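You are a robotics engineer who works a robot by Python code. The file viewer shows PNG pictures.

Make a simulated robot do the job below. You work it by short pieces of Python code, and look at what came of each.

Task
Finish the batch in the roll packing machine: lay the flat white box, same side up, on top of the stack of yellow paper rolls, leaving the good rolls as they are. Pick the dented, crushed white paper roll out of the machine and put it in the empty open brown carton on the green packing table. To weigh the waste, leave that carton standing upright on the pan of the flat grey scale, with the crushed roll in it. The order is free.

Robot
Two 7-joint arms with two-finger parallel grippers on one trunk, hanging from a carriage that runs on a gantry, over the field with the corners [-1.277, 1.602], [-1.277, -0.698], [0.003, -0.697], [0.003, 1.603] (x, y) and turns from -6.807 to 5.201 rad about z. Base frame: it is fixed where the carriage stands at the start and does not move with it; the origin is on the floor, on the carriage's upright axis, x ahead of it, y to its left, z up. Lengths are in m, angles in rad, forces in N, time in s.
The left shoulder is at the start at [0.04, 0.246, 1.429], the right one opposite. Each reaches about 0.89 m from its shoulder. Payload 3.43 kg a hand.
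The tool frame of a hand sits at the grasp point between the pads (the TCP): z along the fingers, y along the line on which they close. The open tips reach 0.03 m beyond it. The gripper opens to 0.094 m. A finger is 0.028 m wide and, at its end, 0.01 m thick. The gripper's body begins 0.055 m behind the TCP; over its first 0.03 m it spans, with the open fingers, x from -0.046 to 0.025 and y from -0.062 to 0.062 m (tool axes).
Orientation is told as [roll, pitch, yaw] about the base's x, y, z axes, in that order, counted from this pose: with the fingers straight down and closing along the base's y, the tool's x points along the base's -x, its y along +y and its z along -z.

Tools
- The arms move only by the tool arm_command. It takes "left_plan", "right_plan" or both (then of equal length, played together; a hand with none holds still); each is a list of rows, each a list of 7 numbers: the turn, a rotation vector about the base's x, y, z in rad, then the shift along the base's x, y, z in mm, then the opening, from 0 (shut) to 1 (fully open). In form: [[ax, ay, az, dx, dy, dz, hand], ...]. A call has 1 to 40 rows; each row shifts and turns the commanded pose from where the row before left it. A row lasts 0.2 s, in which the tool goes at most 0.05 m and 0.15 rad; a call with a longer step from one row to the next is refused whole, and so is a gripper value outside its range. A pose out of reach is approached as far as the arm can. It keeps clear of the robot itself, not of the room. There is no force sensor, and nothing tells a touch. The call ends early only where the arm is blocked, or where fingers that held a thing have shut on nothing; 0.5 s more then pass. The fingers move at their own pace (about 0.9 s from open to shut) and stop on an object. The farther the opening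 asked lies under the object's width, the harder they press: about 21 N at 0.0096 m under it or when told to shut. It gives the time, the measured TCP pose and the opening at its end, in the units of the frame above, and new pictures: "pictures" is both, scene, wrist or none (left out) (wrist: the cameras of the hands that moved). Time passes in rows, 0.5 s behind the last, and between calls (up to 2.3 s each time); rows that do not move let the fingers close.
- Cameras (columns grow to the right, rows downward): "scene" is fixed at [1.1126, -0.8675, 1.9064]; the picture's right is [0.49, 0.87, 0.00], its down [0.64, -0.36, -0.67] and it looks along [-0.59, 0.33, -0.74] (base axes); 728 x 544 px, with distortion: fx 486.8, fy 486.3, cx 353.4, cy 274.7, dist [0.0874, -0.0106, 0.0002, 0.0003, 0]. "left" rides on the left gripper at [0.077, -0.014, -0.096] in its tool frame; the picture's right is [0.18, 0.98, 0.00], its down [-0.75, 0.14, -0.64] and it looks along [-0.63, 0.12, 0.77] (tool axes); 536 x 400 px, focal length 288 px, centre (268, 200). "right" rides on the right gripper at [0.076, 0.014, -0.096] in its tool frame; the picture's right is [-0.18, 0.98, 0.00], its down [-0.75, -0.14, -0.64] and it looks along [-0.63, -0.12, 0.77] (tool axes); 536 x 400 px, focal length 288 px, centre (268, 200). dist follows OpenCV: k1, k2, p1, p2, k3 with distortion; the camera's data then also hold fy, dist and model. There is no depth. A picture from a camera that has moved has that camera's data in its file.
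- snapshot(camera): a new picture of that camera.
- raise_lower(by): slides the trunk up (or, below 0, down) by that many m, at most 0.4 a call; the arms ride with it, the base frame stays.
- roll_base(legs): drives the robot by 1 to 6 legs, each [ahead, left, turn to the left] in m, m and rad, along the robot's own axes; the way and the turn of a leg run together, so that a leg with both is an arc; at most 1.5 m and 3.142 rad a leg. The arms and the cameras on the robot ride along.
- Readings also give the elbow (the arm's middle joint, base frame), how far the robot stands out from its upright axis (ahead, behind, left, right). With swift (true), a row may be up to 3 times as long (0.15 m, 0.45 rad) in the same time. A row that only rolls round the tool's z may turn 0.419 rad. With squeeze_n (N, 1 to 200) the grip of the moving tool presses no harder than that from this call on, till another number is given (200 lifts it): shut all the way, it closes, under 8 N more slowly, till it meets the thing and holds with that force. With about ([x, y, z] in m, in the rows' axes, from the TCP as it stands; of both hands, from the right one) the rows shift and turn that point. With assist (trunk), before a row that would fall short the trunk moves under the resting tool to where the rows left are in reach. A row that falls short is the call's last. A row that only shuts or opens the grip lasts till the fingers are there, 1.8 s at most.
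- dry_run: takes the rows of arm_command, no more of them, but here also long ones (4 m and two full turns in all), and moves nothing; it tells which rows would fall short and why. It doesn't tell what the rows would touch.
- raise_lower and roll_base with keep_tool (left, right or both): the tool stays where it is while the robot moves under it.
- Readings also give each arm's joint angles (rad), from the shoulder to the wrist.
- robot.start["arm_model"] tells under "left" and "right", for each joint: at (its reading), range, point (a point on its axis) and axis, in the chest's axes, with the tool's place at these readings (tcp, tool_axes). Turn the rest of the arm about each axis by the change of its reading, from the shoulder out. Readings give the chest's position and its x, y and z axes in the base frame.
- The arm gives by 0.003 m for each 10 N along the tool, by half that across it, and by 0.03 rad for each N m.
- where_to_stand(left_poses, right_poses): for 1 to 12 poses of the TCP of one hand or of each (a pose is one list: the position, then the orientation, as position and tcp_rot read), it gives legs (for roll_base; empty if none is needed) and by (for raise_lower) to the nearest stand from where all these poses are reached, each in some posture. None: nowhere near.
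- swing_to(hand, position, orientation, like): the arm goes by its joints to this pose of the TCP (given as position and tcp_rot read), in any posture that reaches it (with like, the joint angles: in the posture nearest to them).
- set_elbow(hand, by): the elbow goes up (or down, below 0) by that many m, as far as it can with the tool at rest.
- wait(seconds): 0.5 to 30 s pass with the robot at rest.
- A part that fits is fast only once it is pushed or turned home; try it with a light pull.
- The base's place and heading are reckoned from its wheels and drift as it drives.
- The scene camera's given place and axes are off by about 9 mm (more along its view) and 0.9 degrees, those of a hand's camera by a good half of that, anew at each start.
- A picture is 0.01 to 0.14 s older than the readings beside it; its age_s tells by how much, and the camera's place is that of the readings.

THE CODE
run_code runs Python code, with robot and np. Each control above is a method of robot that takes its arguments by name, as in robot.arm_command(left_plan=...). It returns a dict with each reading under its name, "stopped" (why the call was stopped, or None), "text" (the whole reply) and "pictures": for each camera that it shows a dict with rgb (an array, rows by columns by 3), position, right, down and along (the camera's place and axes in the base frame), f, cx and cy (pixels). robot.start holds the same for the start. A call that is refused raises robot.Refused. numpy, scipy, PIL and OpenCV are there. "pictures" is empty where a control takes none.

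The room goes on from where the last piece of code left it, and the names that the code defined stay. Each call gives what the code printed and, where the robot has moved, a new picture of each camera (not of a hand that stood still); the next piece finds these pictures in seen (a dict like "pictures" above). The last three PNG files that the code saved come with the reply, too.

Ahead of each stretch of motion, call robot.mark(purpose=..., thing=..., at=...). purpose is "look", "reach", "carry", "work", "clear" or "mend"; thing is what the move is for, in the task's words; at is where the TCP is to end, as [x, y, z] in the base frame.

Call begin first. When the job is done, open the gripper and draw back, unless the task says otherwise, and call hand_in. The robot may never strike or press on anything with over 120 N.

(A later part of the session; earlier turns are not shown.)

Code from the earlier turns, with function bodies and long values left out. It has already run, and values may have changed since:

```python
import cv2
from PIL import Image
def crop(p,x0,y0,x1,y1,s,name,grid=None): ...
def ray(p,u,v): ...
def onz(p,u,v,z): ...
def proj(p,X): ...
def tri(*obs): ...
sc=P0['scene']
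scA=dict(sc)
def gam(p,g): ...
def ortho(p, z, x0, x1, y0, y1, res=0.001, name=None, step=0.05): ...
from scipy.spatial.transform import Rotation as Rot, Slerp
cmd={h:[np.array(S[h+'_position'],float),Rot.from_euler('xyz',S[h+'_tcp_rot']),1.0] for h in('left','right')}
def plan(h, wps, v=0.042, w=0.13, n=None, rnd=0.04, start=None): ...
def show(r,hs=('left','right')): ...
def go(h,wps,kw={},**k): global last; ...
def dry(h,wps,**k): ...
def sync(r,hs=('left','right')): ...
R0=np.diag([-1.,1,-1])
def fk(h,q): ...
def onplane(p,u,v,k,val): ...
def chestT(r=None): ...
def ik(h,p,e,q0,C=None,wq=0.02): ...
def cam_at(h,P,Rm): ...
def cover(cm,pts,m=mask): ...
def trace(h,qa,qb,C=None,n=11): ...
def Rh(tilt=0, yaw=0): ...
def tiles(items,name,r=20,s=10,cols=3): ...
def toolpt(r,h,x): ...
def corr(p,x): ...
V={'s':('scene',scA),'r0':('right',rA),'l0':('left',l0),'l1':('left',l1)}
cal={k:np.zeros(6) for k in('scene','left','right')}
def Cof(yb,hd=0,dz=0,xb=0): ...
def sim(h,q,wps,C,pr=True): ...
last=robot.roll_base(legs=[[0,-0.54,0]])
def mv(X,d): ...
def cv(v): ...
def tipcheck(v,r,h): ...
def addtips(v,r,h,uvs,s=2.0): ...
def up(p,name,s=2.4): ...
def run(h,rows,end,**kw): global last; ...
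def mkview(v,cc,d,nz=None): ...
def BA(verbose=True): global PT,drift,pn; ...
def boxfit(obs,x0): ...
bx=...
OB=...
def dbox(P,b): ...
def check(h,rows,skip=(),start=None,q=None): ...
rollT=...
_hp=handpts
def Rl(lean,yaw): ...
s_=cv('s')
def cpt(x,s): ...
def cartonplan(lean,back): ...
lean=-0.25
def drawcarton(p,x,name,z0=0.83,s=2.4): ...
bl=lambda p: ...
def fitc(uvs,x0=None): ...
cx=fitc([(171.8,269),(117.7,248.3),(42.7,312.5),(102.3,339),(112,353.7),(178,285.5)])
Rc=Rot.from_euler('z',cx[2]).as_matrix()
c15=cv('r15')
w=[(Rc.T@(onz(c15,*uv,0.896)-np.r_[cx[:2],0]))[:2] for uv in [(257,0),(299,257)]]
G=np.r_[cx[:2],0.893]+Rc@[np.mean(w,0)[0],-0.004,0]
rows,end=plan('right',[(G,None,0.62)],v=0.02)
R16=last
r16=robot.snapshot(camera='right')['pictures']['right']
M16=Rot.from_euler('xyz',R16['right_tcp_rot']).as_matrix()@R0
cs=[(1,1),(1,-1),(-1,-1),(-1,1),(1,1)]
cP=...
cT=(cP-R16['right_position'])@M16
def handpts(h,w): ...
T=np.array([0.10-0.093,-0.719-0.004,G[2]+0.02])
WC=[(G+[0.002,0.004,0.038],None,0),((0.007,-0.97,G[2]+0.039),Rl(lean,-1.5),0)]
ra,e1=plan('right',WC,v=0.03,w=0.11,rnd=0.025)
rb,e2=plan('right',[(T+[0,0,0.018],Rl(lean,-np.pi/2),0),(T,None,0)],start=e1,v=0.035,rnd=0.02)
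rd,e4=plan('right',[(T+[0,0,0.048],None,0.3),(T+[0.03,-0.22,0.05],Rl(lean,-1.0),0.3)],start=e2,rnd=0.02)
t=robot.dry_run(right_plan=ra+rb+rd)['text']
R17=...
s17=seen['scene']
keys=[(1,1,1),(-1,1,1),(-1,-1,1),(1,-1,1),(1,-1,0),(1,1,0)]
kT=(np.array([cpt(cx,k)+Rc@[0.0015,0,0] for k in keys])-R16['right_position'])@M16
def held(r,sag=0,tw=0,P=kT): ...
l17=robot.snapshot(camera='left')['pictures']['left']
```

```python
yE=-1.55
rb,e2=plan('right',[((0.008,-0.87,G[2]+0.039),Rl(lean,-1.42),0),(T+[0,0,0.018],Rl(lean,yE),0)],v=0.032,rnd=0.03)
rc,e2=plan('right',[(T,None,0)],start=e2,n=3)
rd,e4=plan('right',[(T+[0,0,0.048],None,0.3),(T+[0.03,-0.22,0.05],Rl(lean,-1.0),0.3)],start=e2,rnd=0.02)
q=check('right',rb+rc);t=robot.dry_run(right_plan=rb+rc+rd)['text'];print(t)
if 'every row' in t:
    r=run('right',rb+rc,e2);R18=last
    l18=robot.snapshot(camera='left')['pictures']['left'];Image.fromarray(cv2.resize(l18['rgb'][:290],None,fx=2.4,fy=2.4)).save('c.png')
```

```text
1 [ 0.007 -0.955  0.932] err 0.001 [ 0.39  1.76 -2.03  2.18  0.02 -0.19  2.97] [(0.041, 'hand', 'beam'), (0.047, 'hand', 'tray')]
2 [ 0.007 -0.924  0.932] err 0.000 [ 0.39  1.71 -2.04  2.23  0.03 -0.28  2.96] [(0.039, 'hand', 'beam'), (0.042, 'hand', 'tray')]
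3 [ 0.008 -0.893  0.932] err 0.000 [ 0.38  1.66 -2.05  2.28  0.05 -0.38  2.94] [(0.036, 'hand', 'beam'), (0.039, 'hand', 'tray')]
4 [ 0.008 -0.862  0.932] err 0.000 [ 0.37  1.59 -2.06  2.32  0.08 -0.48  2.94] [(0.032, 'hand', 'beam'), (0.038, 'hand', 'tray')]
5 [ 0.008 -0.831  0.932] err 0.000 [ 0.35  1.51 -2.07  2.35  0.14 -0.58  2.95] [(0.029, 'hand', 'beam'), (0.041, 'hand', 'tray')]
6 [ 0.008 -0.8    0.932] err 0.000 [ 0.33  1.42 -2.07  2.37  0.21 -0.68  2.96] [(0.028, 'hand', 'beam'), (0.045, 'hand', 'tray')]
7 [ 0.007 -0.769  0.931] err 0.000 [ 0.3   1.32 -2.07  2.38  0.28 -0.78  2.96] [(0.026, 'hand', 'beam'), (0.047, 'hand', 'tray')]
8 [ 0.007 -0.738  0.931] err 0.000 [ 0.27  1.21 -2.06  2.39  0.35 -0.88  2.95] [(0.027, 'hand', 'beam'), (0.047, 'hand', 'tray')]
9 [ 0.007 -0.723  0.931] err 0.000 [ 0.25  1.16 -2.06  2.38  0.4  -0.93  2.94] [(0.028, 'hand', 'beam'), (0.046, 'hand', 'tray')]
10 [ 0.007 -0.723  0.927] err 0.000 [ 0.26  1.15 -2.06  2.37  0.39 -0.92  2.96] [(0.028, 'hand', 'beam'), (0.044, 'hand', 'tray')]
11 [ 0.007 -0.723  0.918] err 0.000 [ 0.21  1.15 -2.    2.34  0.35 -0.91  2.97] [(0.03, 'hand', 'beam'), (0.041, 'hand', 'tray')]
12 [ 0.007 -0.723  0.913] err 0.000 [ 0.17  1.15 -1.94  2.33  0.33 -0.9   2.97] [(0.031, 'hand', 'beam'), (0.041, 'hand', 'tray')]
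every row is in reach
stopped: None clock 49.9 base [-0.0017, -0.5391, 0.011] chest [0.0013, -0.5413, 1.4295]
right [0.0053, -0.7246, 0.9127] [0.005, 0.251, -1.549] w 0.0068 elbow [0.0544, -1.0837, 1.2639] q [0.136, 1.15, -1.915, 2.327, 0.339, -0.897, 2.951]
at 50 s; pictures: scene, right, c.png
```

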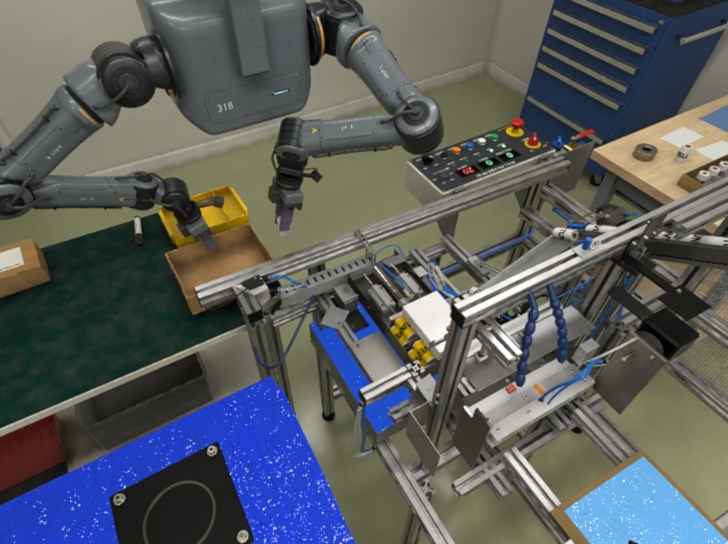

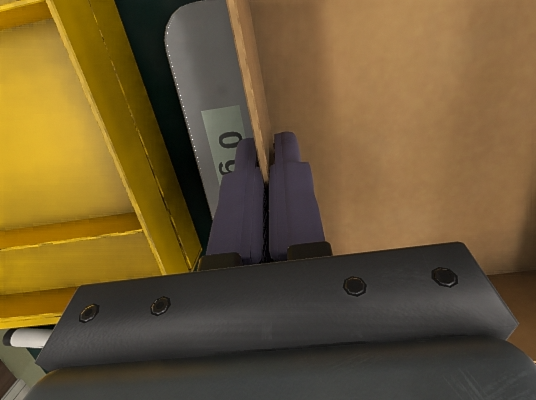

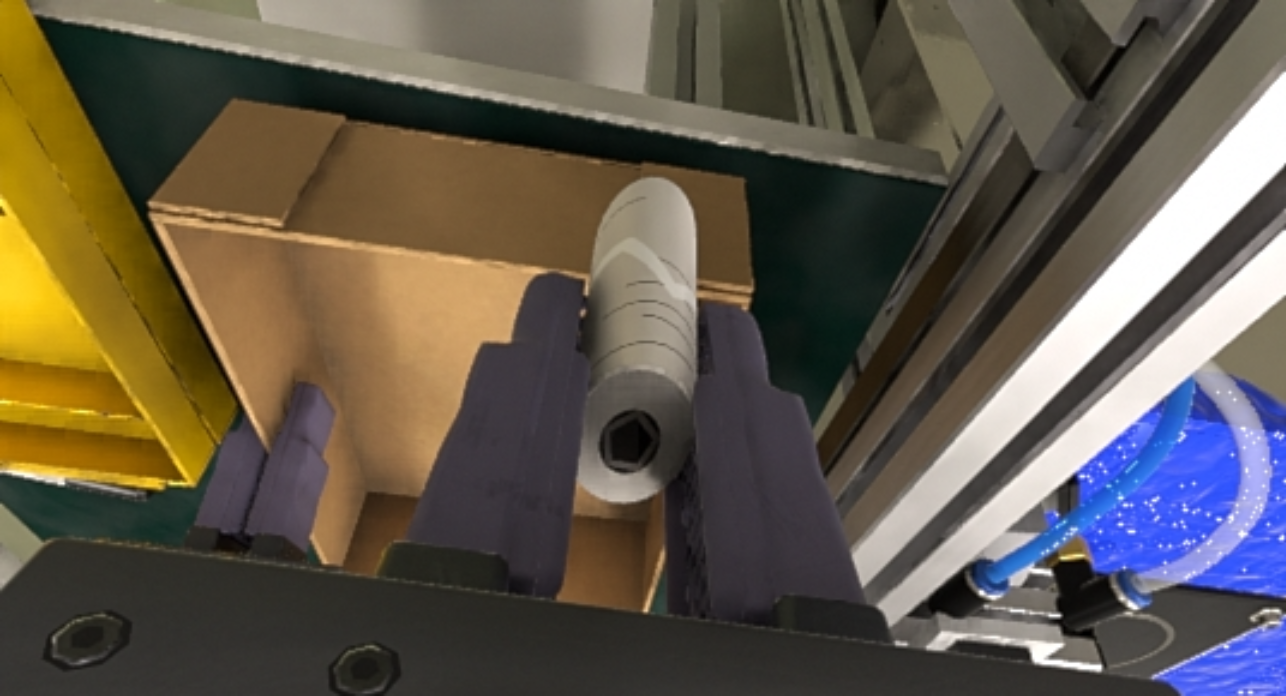

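```python
V['r18']=('right',robot.snapshot(camera='right')['pictures']['right']);V['l18']=('left',l18)
c18=cv('r18');crop(gam(c18,0.7),150,0,300,200,5,'a.png',10)
print('d1',tri((c18,201.5,110.5),(cv('l11'),93,122),(cv('s'),218.3,243.2)),tri((c18,201.5,110.5),(cv('s'),218.3,243.2)),PT['d1'])
k2=(np.array([cpt(cx,k)+Rc@[0.0015,0,0] for k in[(-1,1,0),(1,1,0),(-1,1,1),(1,1,1),(-1,-1,0),(1,-1,0)]])-R16['right_position'])@M16
H=held(R18,0,0,k2);print(H);print([proj(cv('l18'),X).round(1).tolist() for X in H])
s18=seen['scene'];tiles([(gam(s18,0.8),*proj(s_,X)) for X in held(R18)],'b.png',r=12,s=14)
```

```text
d1 (array([-0.0327, -0.6912,  0.8494]), [[2.6, -0.0], [-1.3, -0.7], [-0.2, -0.1]]) (array([-0.0347, -0.6908,  0.847 ]), [[0.1, -0.7], [-0.2, -0.0]]) [-0.0308 -0.691   0.8503]
[[ 0.0019 -0.592   0.8504]
 [ 0.1917 -0.5887  0.8517]
 [ 0.0014 -0.5922  0.9164]
 [ 0.1912 -0.589   0.9177]
 [ 0.0062 -0.8462  0.8496]
 [ 0.196  -0.8429  0.8509]]
[[95.6, 34.0], [310.1, 70.9], [58.4, 76.3], [312.4, 116.7], [150.3, 201.9], [269.3, 217.1]]
at 50 s; pictures: a.png, b.png
```

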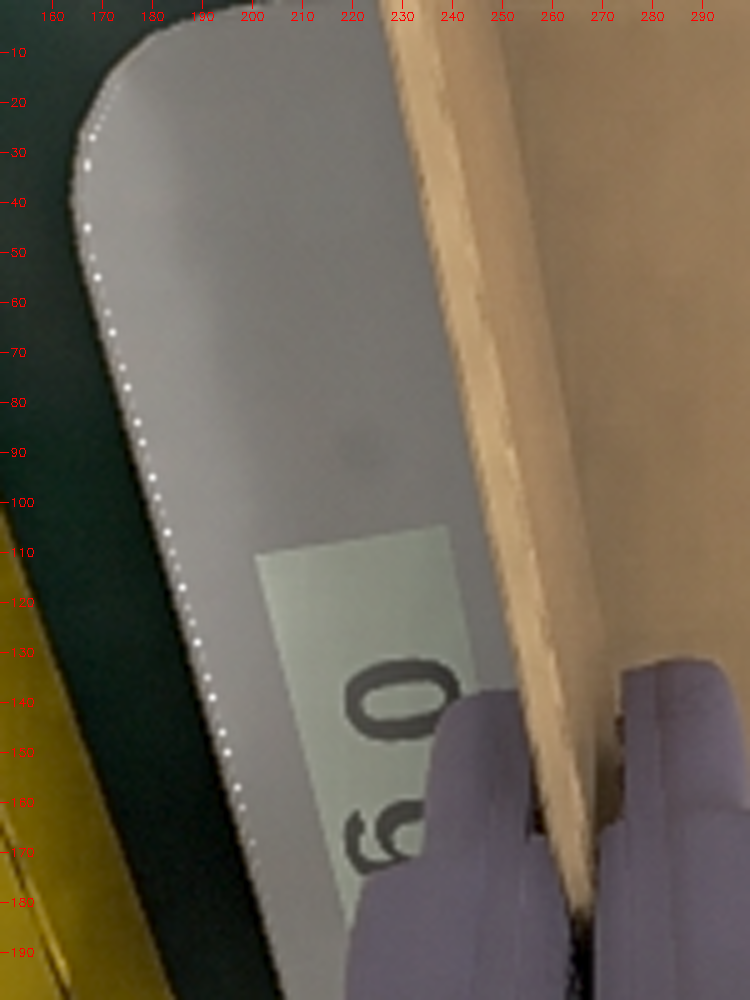

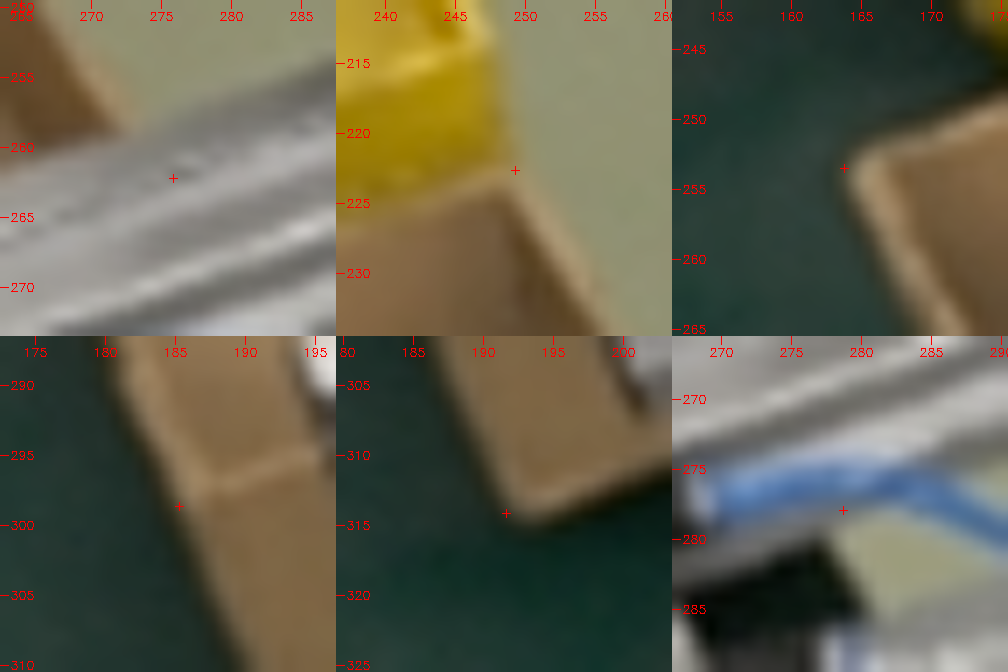

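```python
r=go('right',[(T+[0,0,-0.0025],None,0)],n=2)
robot.mark(purpose='clear',thing='open brown carton',at=[float(a) for a in T+[0.03,-0.24,0.05]])
st=[cmd['right'][0],cmd['right'][1],0.3]
rows,end=plan('right',[(T+[0,0,0.048],None,0.3)],start=st,v=0.03)
r=run('right',[[0,0,0,0,0,0,0.3]]+rows,end);R19=last
```

```text
stopped: None clock 50.6 base [-0.0017, -0.5391, 0.011] chest [0.0012, -0.5413, 1.4295]
right [0.0055, -0.7244, 0.9107] [0.007, 0.25, -1.549] w 0.0068 elbow [0.0568, -1.0855, 1.2665] q [0.138, 1.148, -1.913, 2.32, 0.335, -0.894, 2.955]
stopped: None clock 52.3 base [-0.0017, -0.5391, 0.011] chest [0.0013, -0.5413, 1.4289]
right [0.0054, -0.7262, 0.9626] [0.0, 0.254, -1.549] w 0.0279 elbow [0.053, -1.0965, 1.2867] q [0.136, 1.232, -1.963, 2.484, 0.447, -0.949, 2.826]
at 52 s; pictures: scene, right
```

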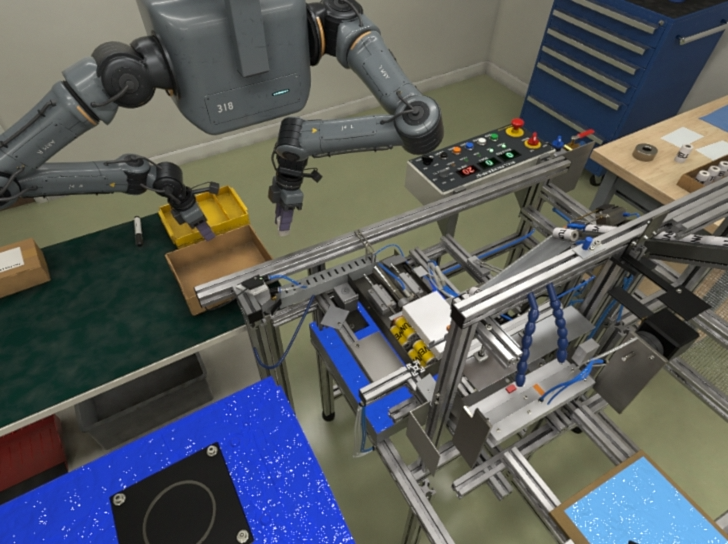

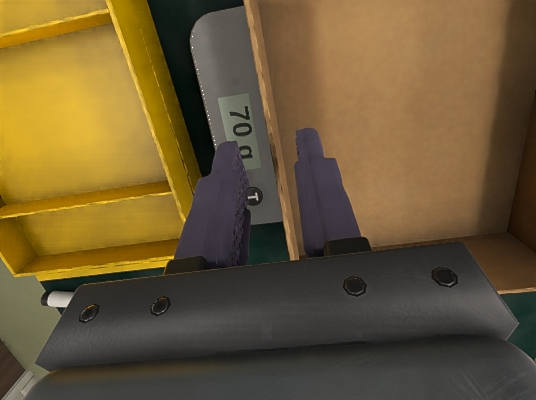

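```python
def handpts(h,w): return np.vstack([_hp(h,max(w,0.021)),rollT.T]) if h=='left' else _hp(h,w)
OB.update({'cw1':[0.0,0.195,-0.6,-0.588,0.85,0.917],'cw2':[0.0,0.012,-0.85,-0.59,0.85,0.917],'cw3':[0.185,0.197,-0.85,-0.59,0.85,0.917],'cw4':[0.0,0.195,-0.85,-0.838,0.85,0.917]})
rr,er=plan('right',[(T+[0.03,-0.22,0.052],Rl(lean,-1.0),0.8),(T+[0.045,-0.30,0.085],Rl(lean,-0.85),1.0)])
q=check('right',rr);t1=robot.dry_run(right_plan=rr)['text'];print(t1)
if 'every row' in t1:
    r=run('right',rr,er)
    D=np.array([0.098,-0.705,0.9135])
    rl,el=plan('left',[((0.11,-0.67,1.0),Rl(0.25,-1.57),None),(D+[0,0,0.02],Rl(0.2,-1.57),None)],rnd=0.04,v=0.035)
    rl2,el=plan('left',[(D,None,None)],start=el,n=3)
    q=check('left',rl+rl2);t=robot.dry_run(left_plan=rl+rl2)['text'];print(t)
    if 'every row' in t and not r['stopped']:
        robot.mark(purpose='carry',thing='crushed white paper roll',at=[float(a) for a in D])
        r=run('left',rl+rl2,el);R20=last
```

```text
1 [ 0.01  -0.742  0.961] err 0.006 [ 0.22  1.29 -2.01  2.48  0.34 -0.9   2.88] [(0.013, 'hand', 'cw2'), (0.048, 'hand', 'tray')]
2 [ 0.015 -0.781  0.962] err 0.000 [ 0.29  1.44 -1.98  2.48  0.12 -0.78  2.93] [(0.013, 'hand', 'cw2'), (0.05, 'hand', 'cw4')]
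3 [ 0.02  -0.819  0.963] err 0.000 [ 0.33  1.57 -1.93  2.46 -0.04 -0.65  2.91] [(0.013, 'hand', 'cw2'), (0.015, 'hand', 'cw4')]
4 [ 0.025 -0.857  0.963] err 0.000 [ 0.36  1.67 -1.88  2.43 -0.16 -0.52  2.86] [(0.014, 'hand', 'cw4'), (0.023, 'hand', 'cw2')]
5 [ 0.031 -0.896  0.964] err 0.000 [ 0.38  1.75 -1.83  2.38 -0.25 -0.4   2.79] [(0.023, 'hand', 'cw4'), (0.046, 'hand', 'cw2')]
6 [ 0.036 -0.934  0.967] err 0.000 [ 0.39  1.82 -1.78  2.32 -0.33 -0.29  2.7 ] [(0.048, 'hand', 'cw4'), (0.069, 'hand', 'cw2')]
7 [ 0.042 -0.97   0.976] err 0.000 [ 0.4   1.88 -1.73  2.28 -0.4  -0.18  2.62] [(0.081, 'hand', 'cw4'), (0.1, 'hand', 'cw2')]
8 [ 0.049 -1.005  0.991] err 0.000 [ 0.4   1.95 -1.67  2.23 -0.46 -0.08  2.54] [(0.115, 'hand', 'cw4'), (0.132, 'hand', 'cw2')]
9 [ 0.052 -1.023  0.998] err 0.000 [ 0.4   1.97 -1.65  2.21 -0.49 -0.03  2.5 ] [(0.132, 'hand', 'cw4'), (0.149, 'hand', 'cw2')]
every row is in reach
stopped: None clock 54.5 base [-0.0017, -0.5391, 0.011] chest [0.0013, -0.5413, 1.4292]
right [0.0513, -1.0272, 0.9981] [0.001, 0.247, -0.85] w 0.0938 elbow [0.0052, -1.1105, 1.5296] q [0.379, 1.977, -1.632, 2.197, -0.482, -0.019, 2.496]
1 [ 0.146 -0.554  1.027] err 0.000 [ 1.34  0.04 -2.03  2.33 -1.15 -0.64  2.14] [(0.053, 'hand', 'cw1'), (0.059, 'hand', 'beam')]
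2 [ 0.137 -0.583  1.02 ] err 0.000 [ 1.31 -0.05 -2.02  2.26 -1.17 -0.63  2.18] [(0.044, 'hand', 'cw1'), (0.059, 'hand', 'cw3')]
3 [ 0.128 -0.612  1.013] err 0.000 [ 1.27 -0.14 -2.01  2.17 -1.19 -0.62  2.21] [(0.037, 'hand', 'cw1'), (0.061, 'hand', 'cw3')]
4 [ 0.119 -0.64   1.007] err 0.000 [ 1.24 -0.23 -2.01  2.08 -1.19 -0.62  2.21] [(0.042, 'hand', 'cw1'), (0.064, 'hand', 'cw3')]
5 [ 0.111 -0.665  0.994] err 0.000 [ 1.2  -0.29 -2.02  1.99 -1.18 -0.62  2.19] [(0.057, 'hand', 'cw1'), (0.067, 'hand', 'cw3')]
6 [ 0.105 -0.684  0.974] err 0.000 [ 1.16 -0.35 -2.06  1.87 -1.15 -0.6   2.15] [(0.064, 'hand', 'cw3'), (0.068, 'hand', 'beam')]
7 [ 0.1   -0.698  0.947] err 0.000 [ 1.07 -0.37 -2.08  1.75 -1.14 -0.62  2.06] [(0.06, 'hand', 'cw3'), (0.063, 'hand', 'beam')]
8 [ 0.098 -0.705  0.934] err 0.000 [ 1.   -0.37 -2.08  1.68 -1.14 -0.65  2.  ] [(0.059, 'hand', 'cw2'), (0.06, 'hand', 'cw3')]
9 [ 0.098 -0.705  0.928] err 0.000 [ 1.   -0.37 -2.09  1.67 -1.13 -0.65  1.99] [(0.058, 'hand', 'cw2'), (0.06, 'hand', 'cw3')]
10 [ 0.098 -0.705  0.918] err 0.000 [ 0.98 -0.37 -2.11  1.65 -1.1  -0.65  1.96] [(0.056, 'hand', 'cw2'), (0.056, 'hand', 'cw3')]
11 [ 0.098 -0.705  0.914] err 0.000 [ 0.98 -0.37 -2.12  1.64 -1.08 -0.65  1.95] [(0.051, 'hand', 'cw2'), (0.052, 'hand', 'cw3')]
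every row is in reach
stopped: None clock 57.0 base [-0.0017, -0.5391, 0.011] chest [0.0013, -0.5413, 1.4291]
left [0.0989, -0.7037, 0.9122] [0.006, -0.204, -1.571] w 0.0209 elbow [0.2673, -0.4107, 1.2055] q [0.831, -0.274, -1.993, 1.62, -1.173, -0.785, 1.813]
at 57 s; pictures: scene, right, left
```

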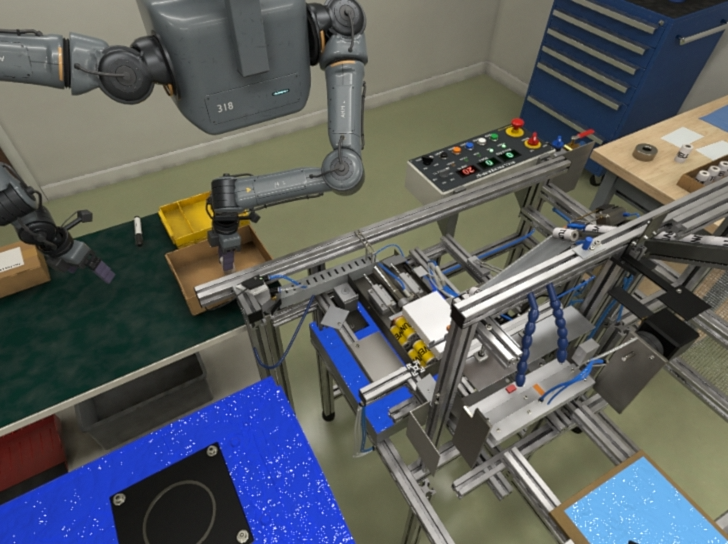

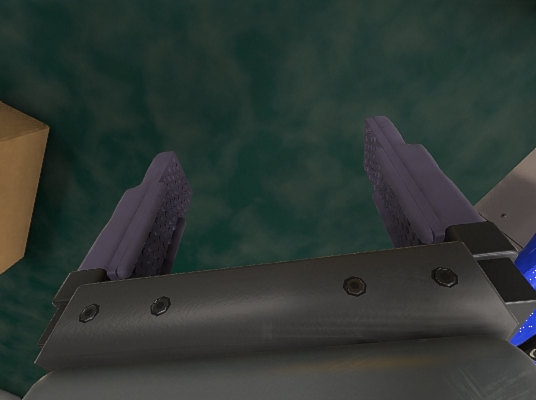

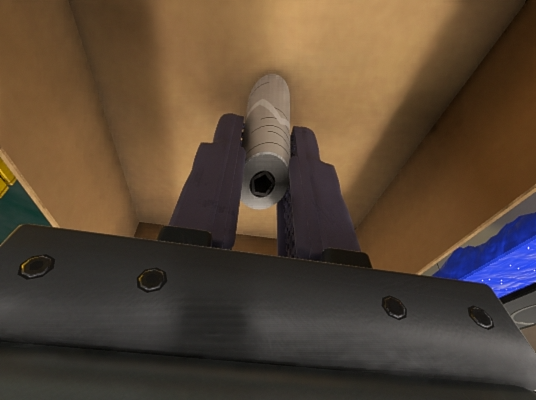

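```python
V['l20']=('left',seen['left']);c20=cv('l20')
for z in(0.848,0.853,0.858): print(z,[onz(c20,*uv,z)[:2].round(4).tolist() for uv in[(135,220),(72,0),(355,228),(527,0)]])
tiles([(gam(l18,0.7),262,183),(gam(seen['left'],0.7),262,183),(gam(l18,0.7),270,80),(gam(seen['left'],0.7),270,80)],'a.png',r=30,s=7,cols=2)
st=[cmd['left'][0],cmd['left'][1],0.6]
rl,el=plan('left',[(D+[0.008,0.02,0.07],None,0.8),((0.135,-0.61,1.025),Rl(0.22,-1.6),1.0)],start=st,v=0.035)
OB['roll']=[0.085,0.112,-0.725,-0.688,0.85,0.912]
handpts=_hp
q=check('left',rl);print(robot.dry_run(left_plan=rl)['text'])
```

```text
0.848 [[0.0068, -0.8493], [0.0074, -0.6803], [0.1966, -0.8149], [0.1936, -0.6421]]
0.853 [[0.0096, -0.8413], [0.0102, -0.6783], [0.1927, -0.8081], [0.1899, -0.6414]]
0.858 [[0.0124, -0.8332], [0.013, -0.6762], [0.1888, -0.8013], [0.1861, -0.6407]]
1 [ 0.1   -0.701  0.929] err 0.000 [ 0.85 -0.27 -1.96  1.67 -1.24 -0.78  1.88] [(0.015, 'hand', 'roll'), (0.038, 'hand', 'cw3')]
2 [ 0.104 -0.691  0.96 ] err 0.000 [ 0.89 -0.27 -1.91  1.76 -1.36 -0.76  1.99] [(0.023, 'hand', 'roll'), (0.038, 'hand', 'cw3')]
3 [ 0.11  -0.675  0.985] err 0.000 [ 0.94 -0.24 -1.87  1.87 -1.44 -0.73  2.09] [(0.044, 'hand', 'cw3'), (0.048, 'hand', 'roll')]
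4 [ 0.119 -0.651  1.002] err 0.000 [ 1.03 -0.19 -1.87  1.99 -1.44 -0.68  2.14] [(0.047, 'hand', 'beam'), (0.055, 'hand', 'cw3')]
5 [ 0.13  -0.624  1.017] err 0.000 [ 1.09 -0.12 -1.86  2.11 -1.44 -0.65  2.17] [(0.038, 'hand', 'beam'), (0.068, 'hand', 'cw3')]
6 [ 0.135 -0.61   1.025] err 0.000 [ 1.12 -0.08 -1.85  2.16 -1.44 -0.64  2.17] [(0.034, 'hand', 'beam'), (0.071, 'hand', 'sensor')]
every row is in reach
at 57 s; pictures: scene, a.png
```

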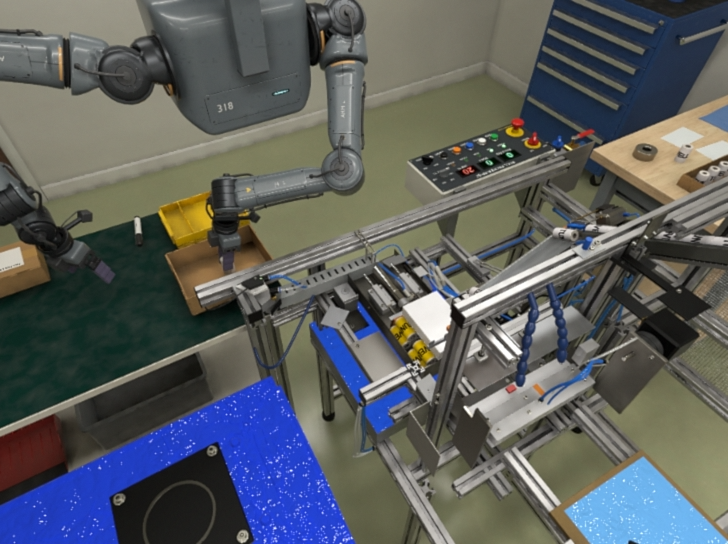

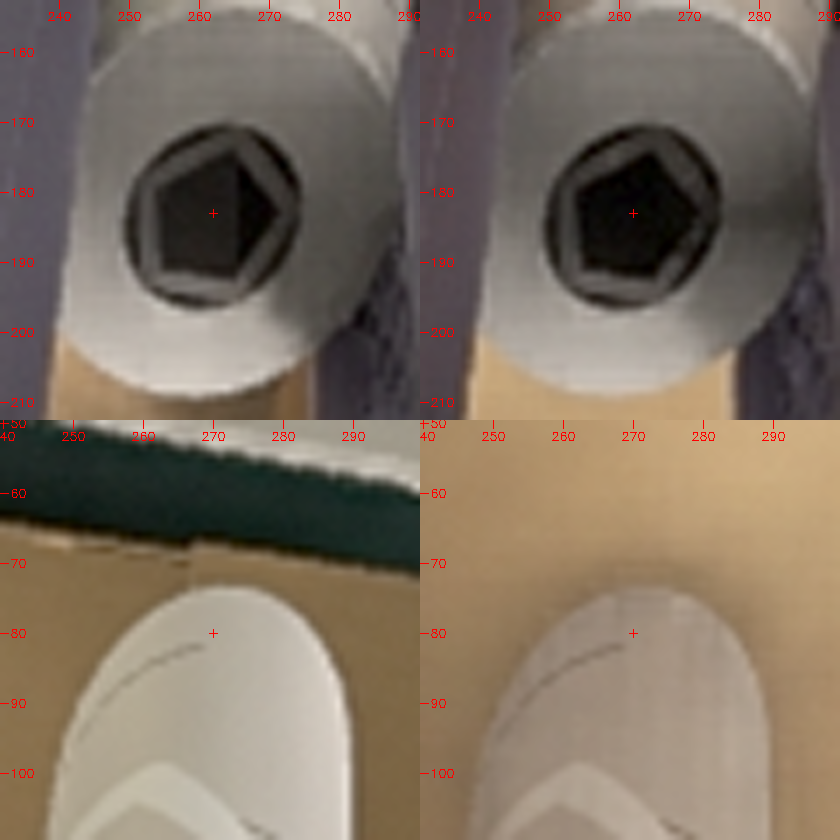

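```python
r=go('left',[(D+[0,0,-0.0015],None,None)],n=2)
E=[0.135,-0.575,1.035]
robot.mark(purpose='clear',thing='crushed white paper roll',at=E)
st=[cmd['left'][0],cmd['left'][1],0.55]
rl,el=plan('left',[(D+[0.006,0.018,0.07],None,0.8),(E,Rl(0.22,-1.6),1.0)],start=st,v=0.035)
t=robot.dry_run(left_plan=rl)['text'];print(t)
if 'every row' in t:
    r=run('left',[[0,0,0,0,0,0,0.55]]+rl,el);R21=last
```

```text
stopped: None clock 57.6 base [-0.0017, -0.5391, 0.011] chest [0.0013, -0.5413, 1.4291]
left [0.0967, -0.7036, 0.9106] [0.006, -0.204, -1.571] w 0.0209 elbow [0.2673, -0.4107, 1.2055] q [0.831, -0.274, -1.995, 1.618, -1.168, -0.785, 1.81]
every row is in reach
stopped: None clock 60.3 base [-0.0017, -0.5392, 0.011] chest [0.0012, -0.5415, 1.4292]
left [0.1359, -0.574, 1.0334] [0.003, -0.222, -1.602] w 0.0921 elbow [0.3646, -0.3427, 1.3438] q [1.353, -0.068, -1.998, 2.297, -1.218, -0.585, 2.244]
at 60 s; pictures: scene, left
```

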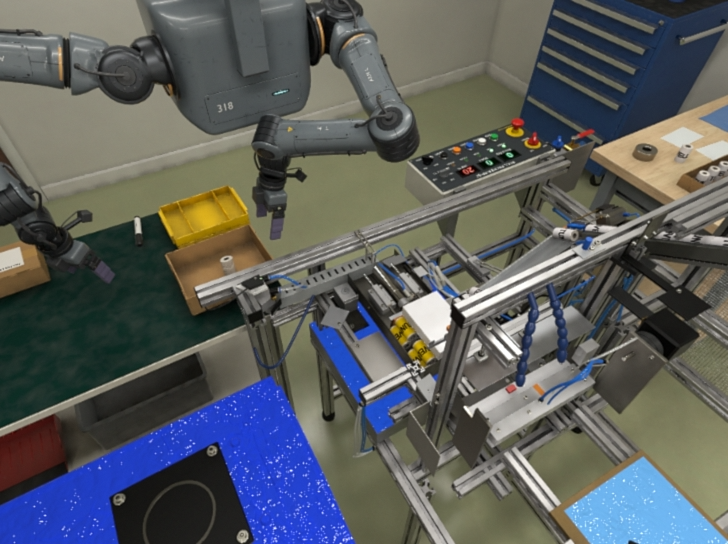

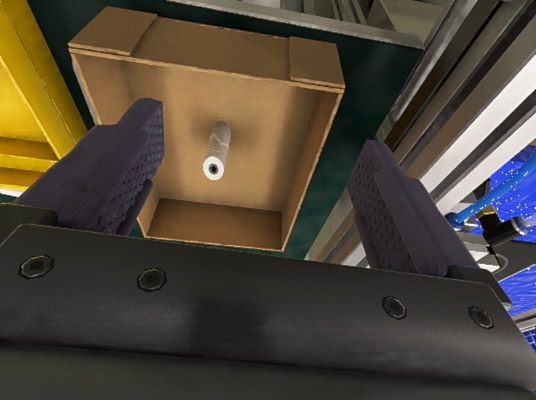

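```python
sE=dict(sc);sE['rgb']=np.mean([robot.snapshot(camera='scene')['pictures']['scene']['rgb'].astype(float) for i in range(3)],0).astype(np.uint8)
def pair(x0,y0,x1,y1,s,name):
    Image.fromarray(np.hstack([cv2.resize(p['rgb'][y0:y1,x0:x1],None,fx=s,fy=s,interpolation=cv2.INTER_CUBIC) for p in(scA,sE)])).save(name)
pair(360,270,490,390,5.5,'a.png');pair(400,105,640,265,3.2,'b.png');pair(0,175,290,330,2.6,'c.png')
print([proj(s_,bx[:3]+np.array(k)*[0.073,0.0488,0.015]).round(1) for k in[(-1,-1,1),(-1,1,1),(1,-1,1)]])
cE=corr(seen['left'],cal['left']);print([onz(cE,*uv,0.915).round(3) for uv in[(68,45),(345,88),(284,251)]],onz(cE,213.5,168.5,0.91))
```

```text
[array([403.1, 306. ]), array([436.2, 290.7]), array([439.5, 351.1])]
[array([ 0.005, -0.598,  0.915]), array([ 0.196, -0.594,  0.915]), array([ 0.203, -0.846,  0.915])] [ 0.1019 -0.703   0.91  ]
at 60 s; pictures: a.png, b.png, c.png
```

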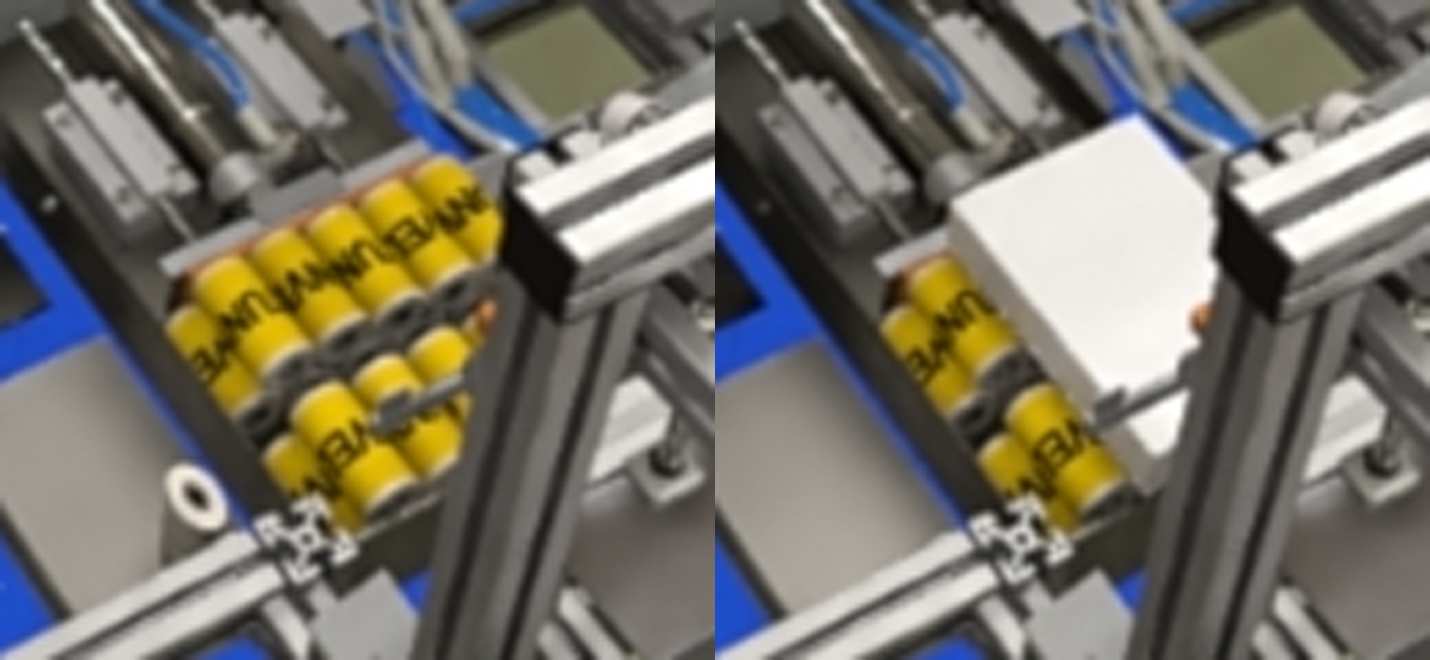

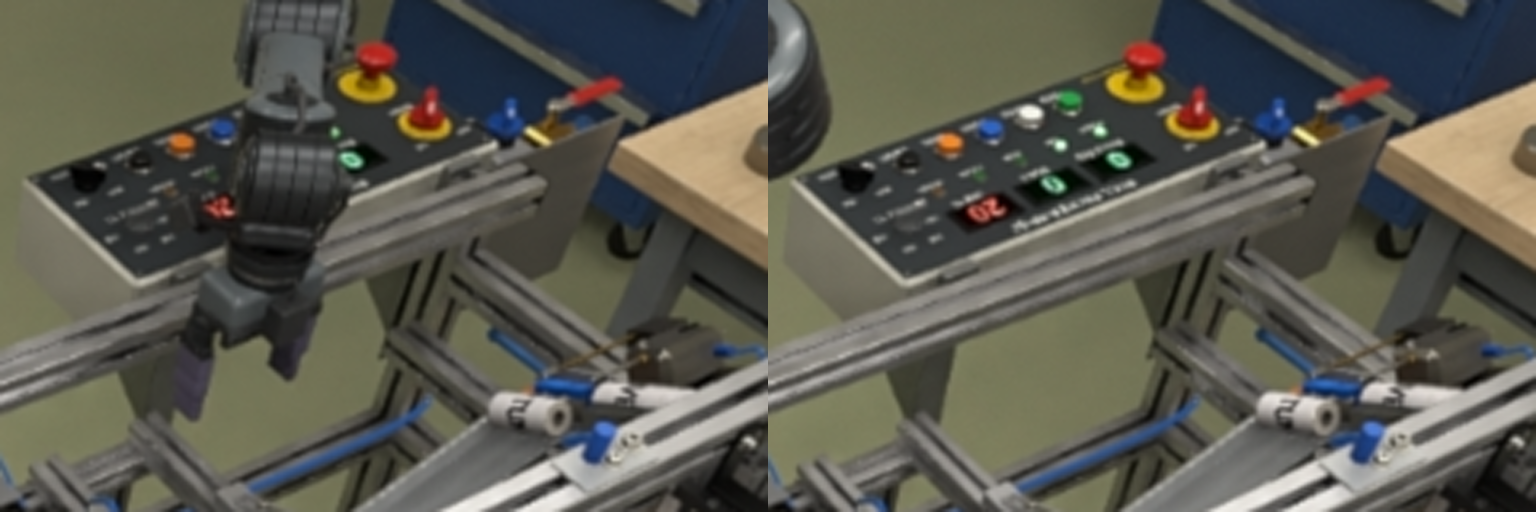

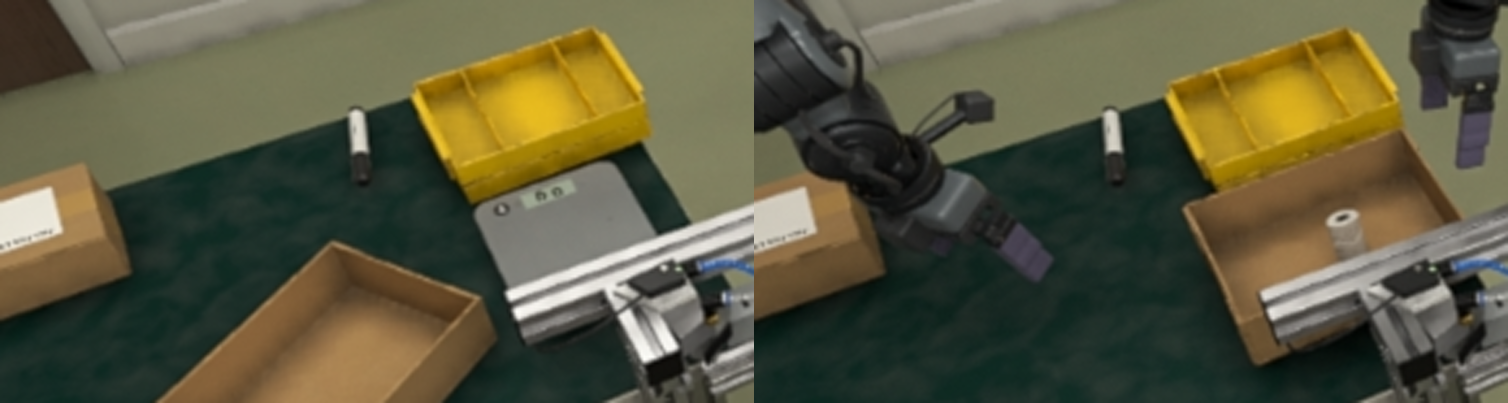

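Request:
hand_in()

```text
Handed in.
```

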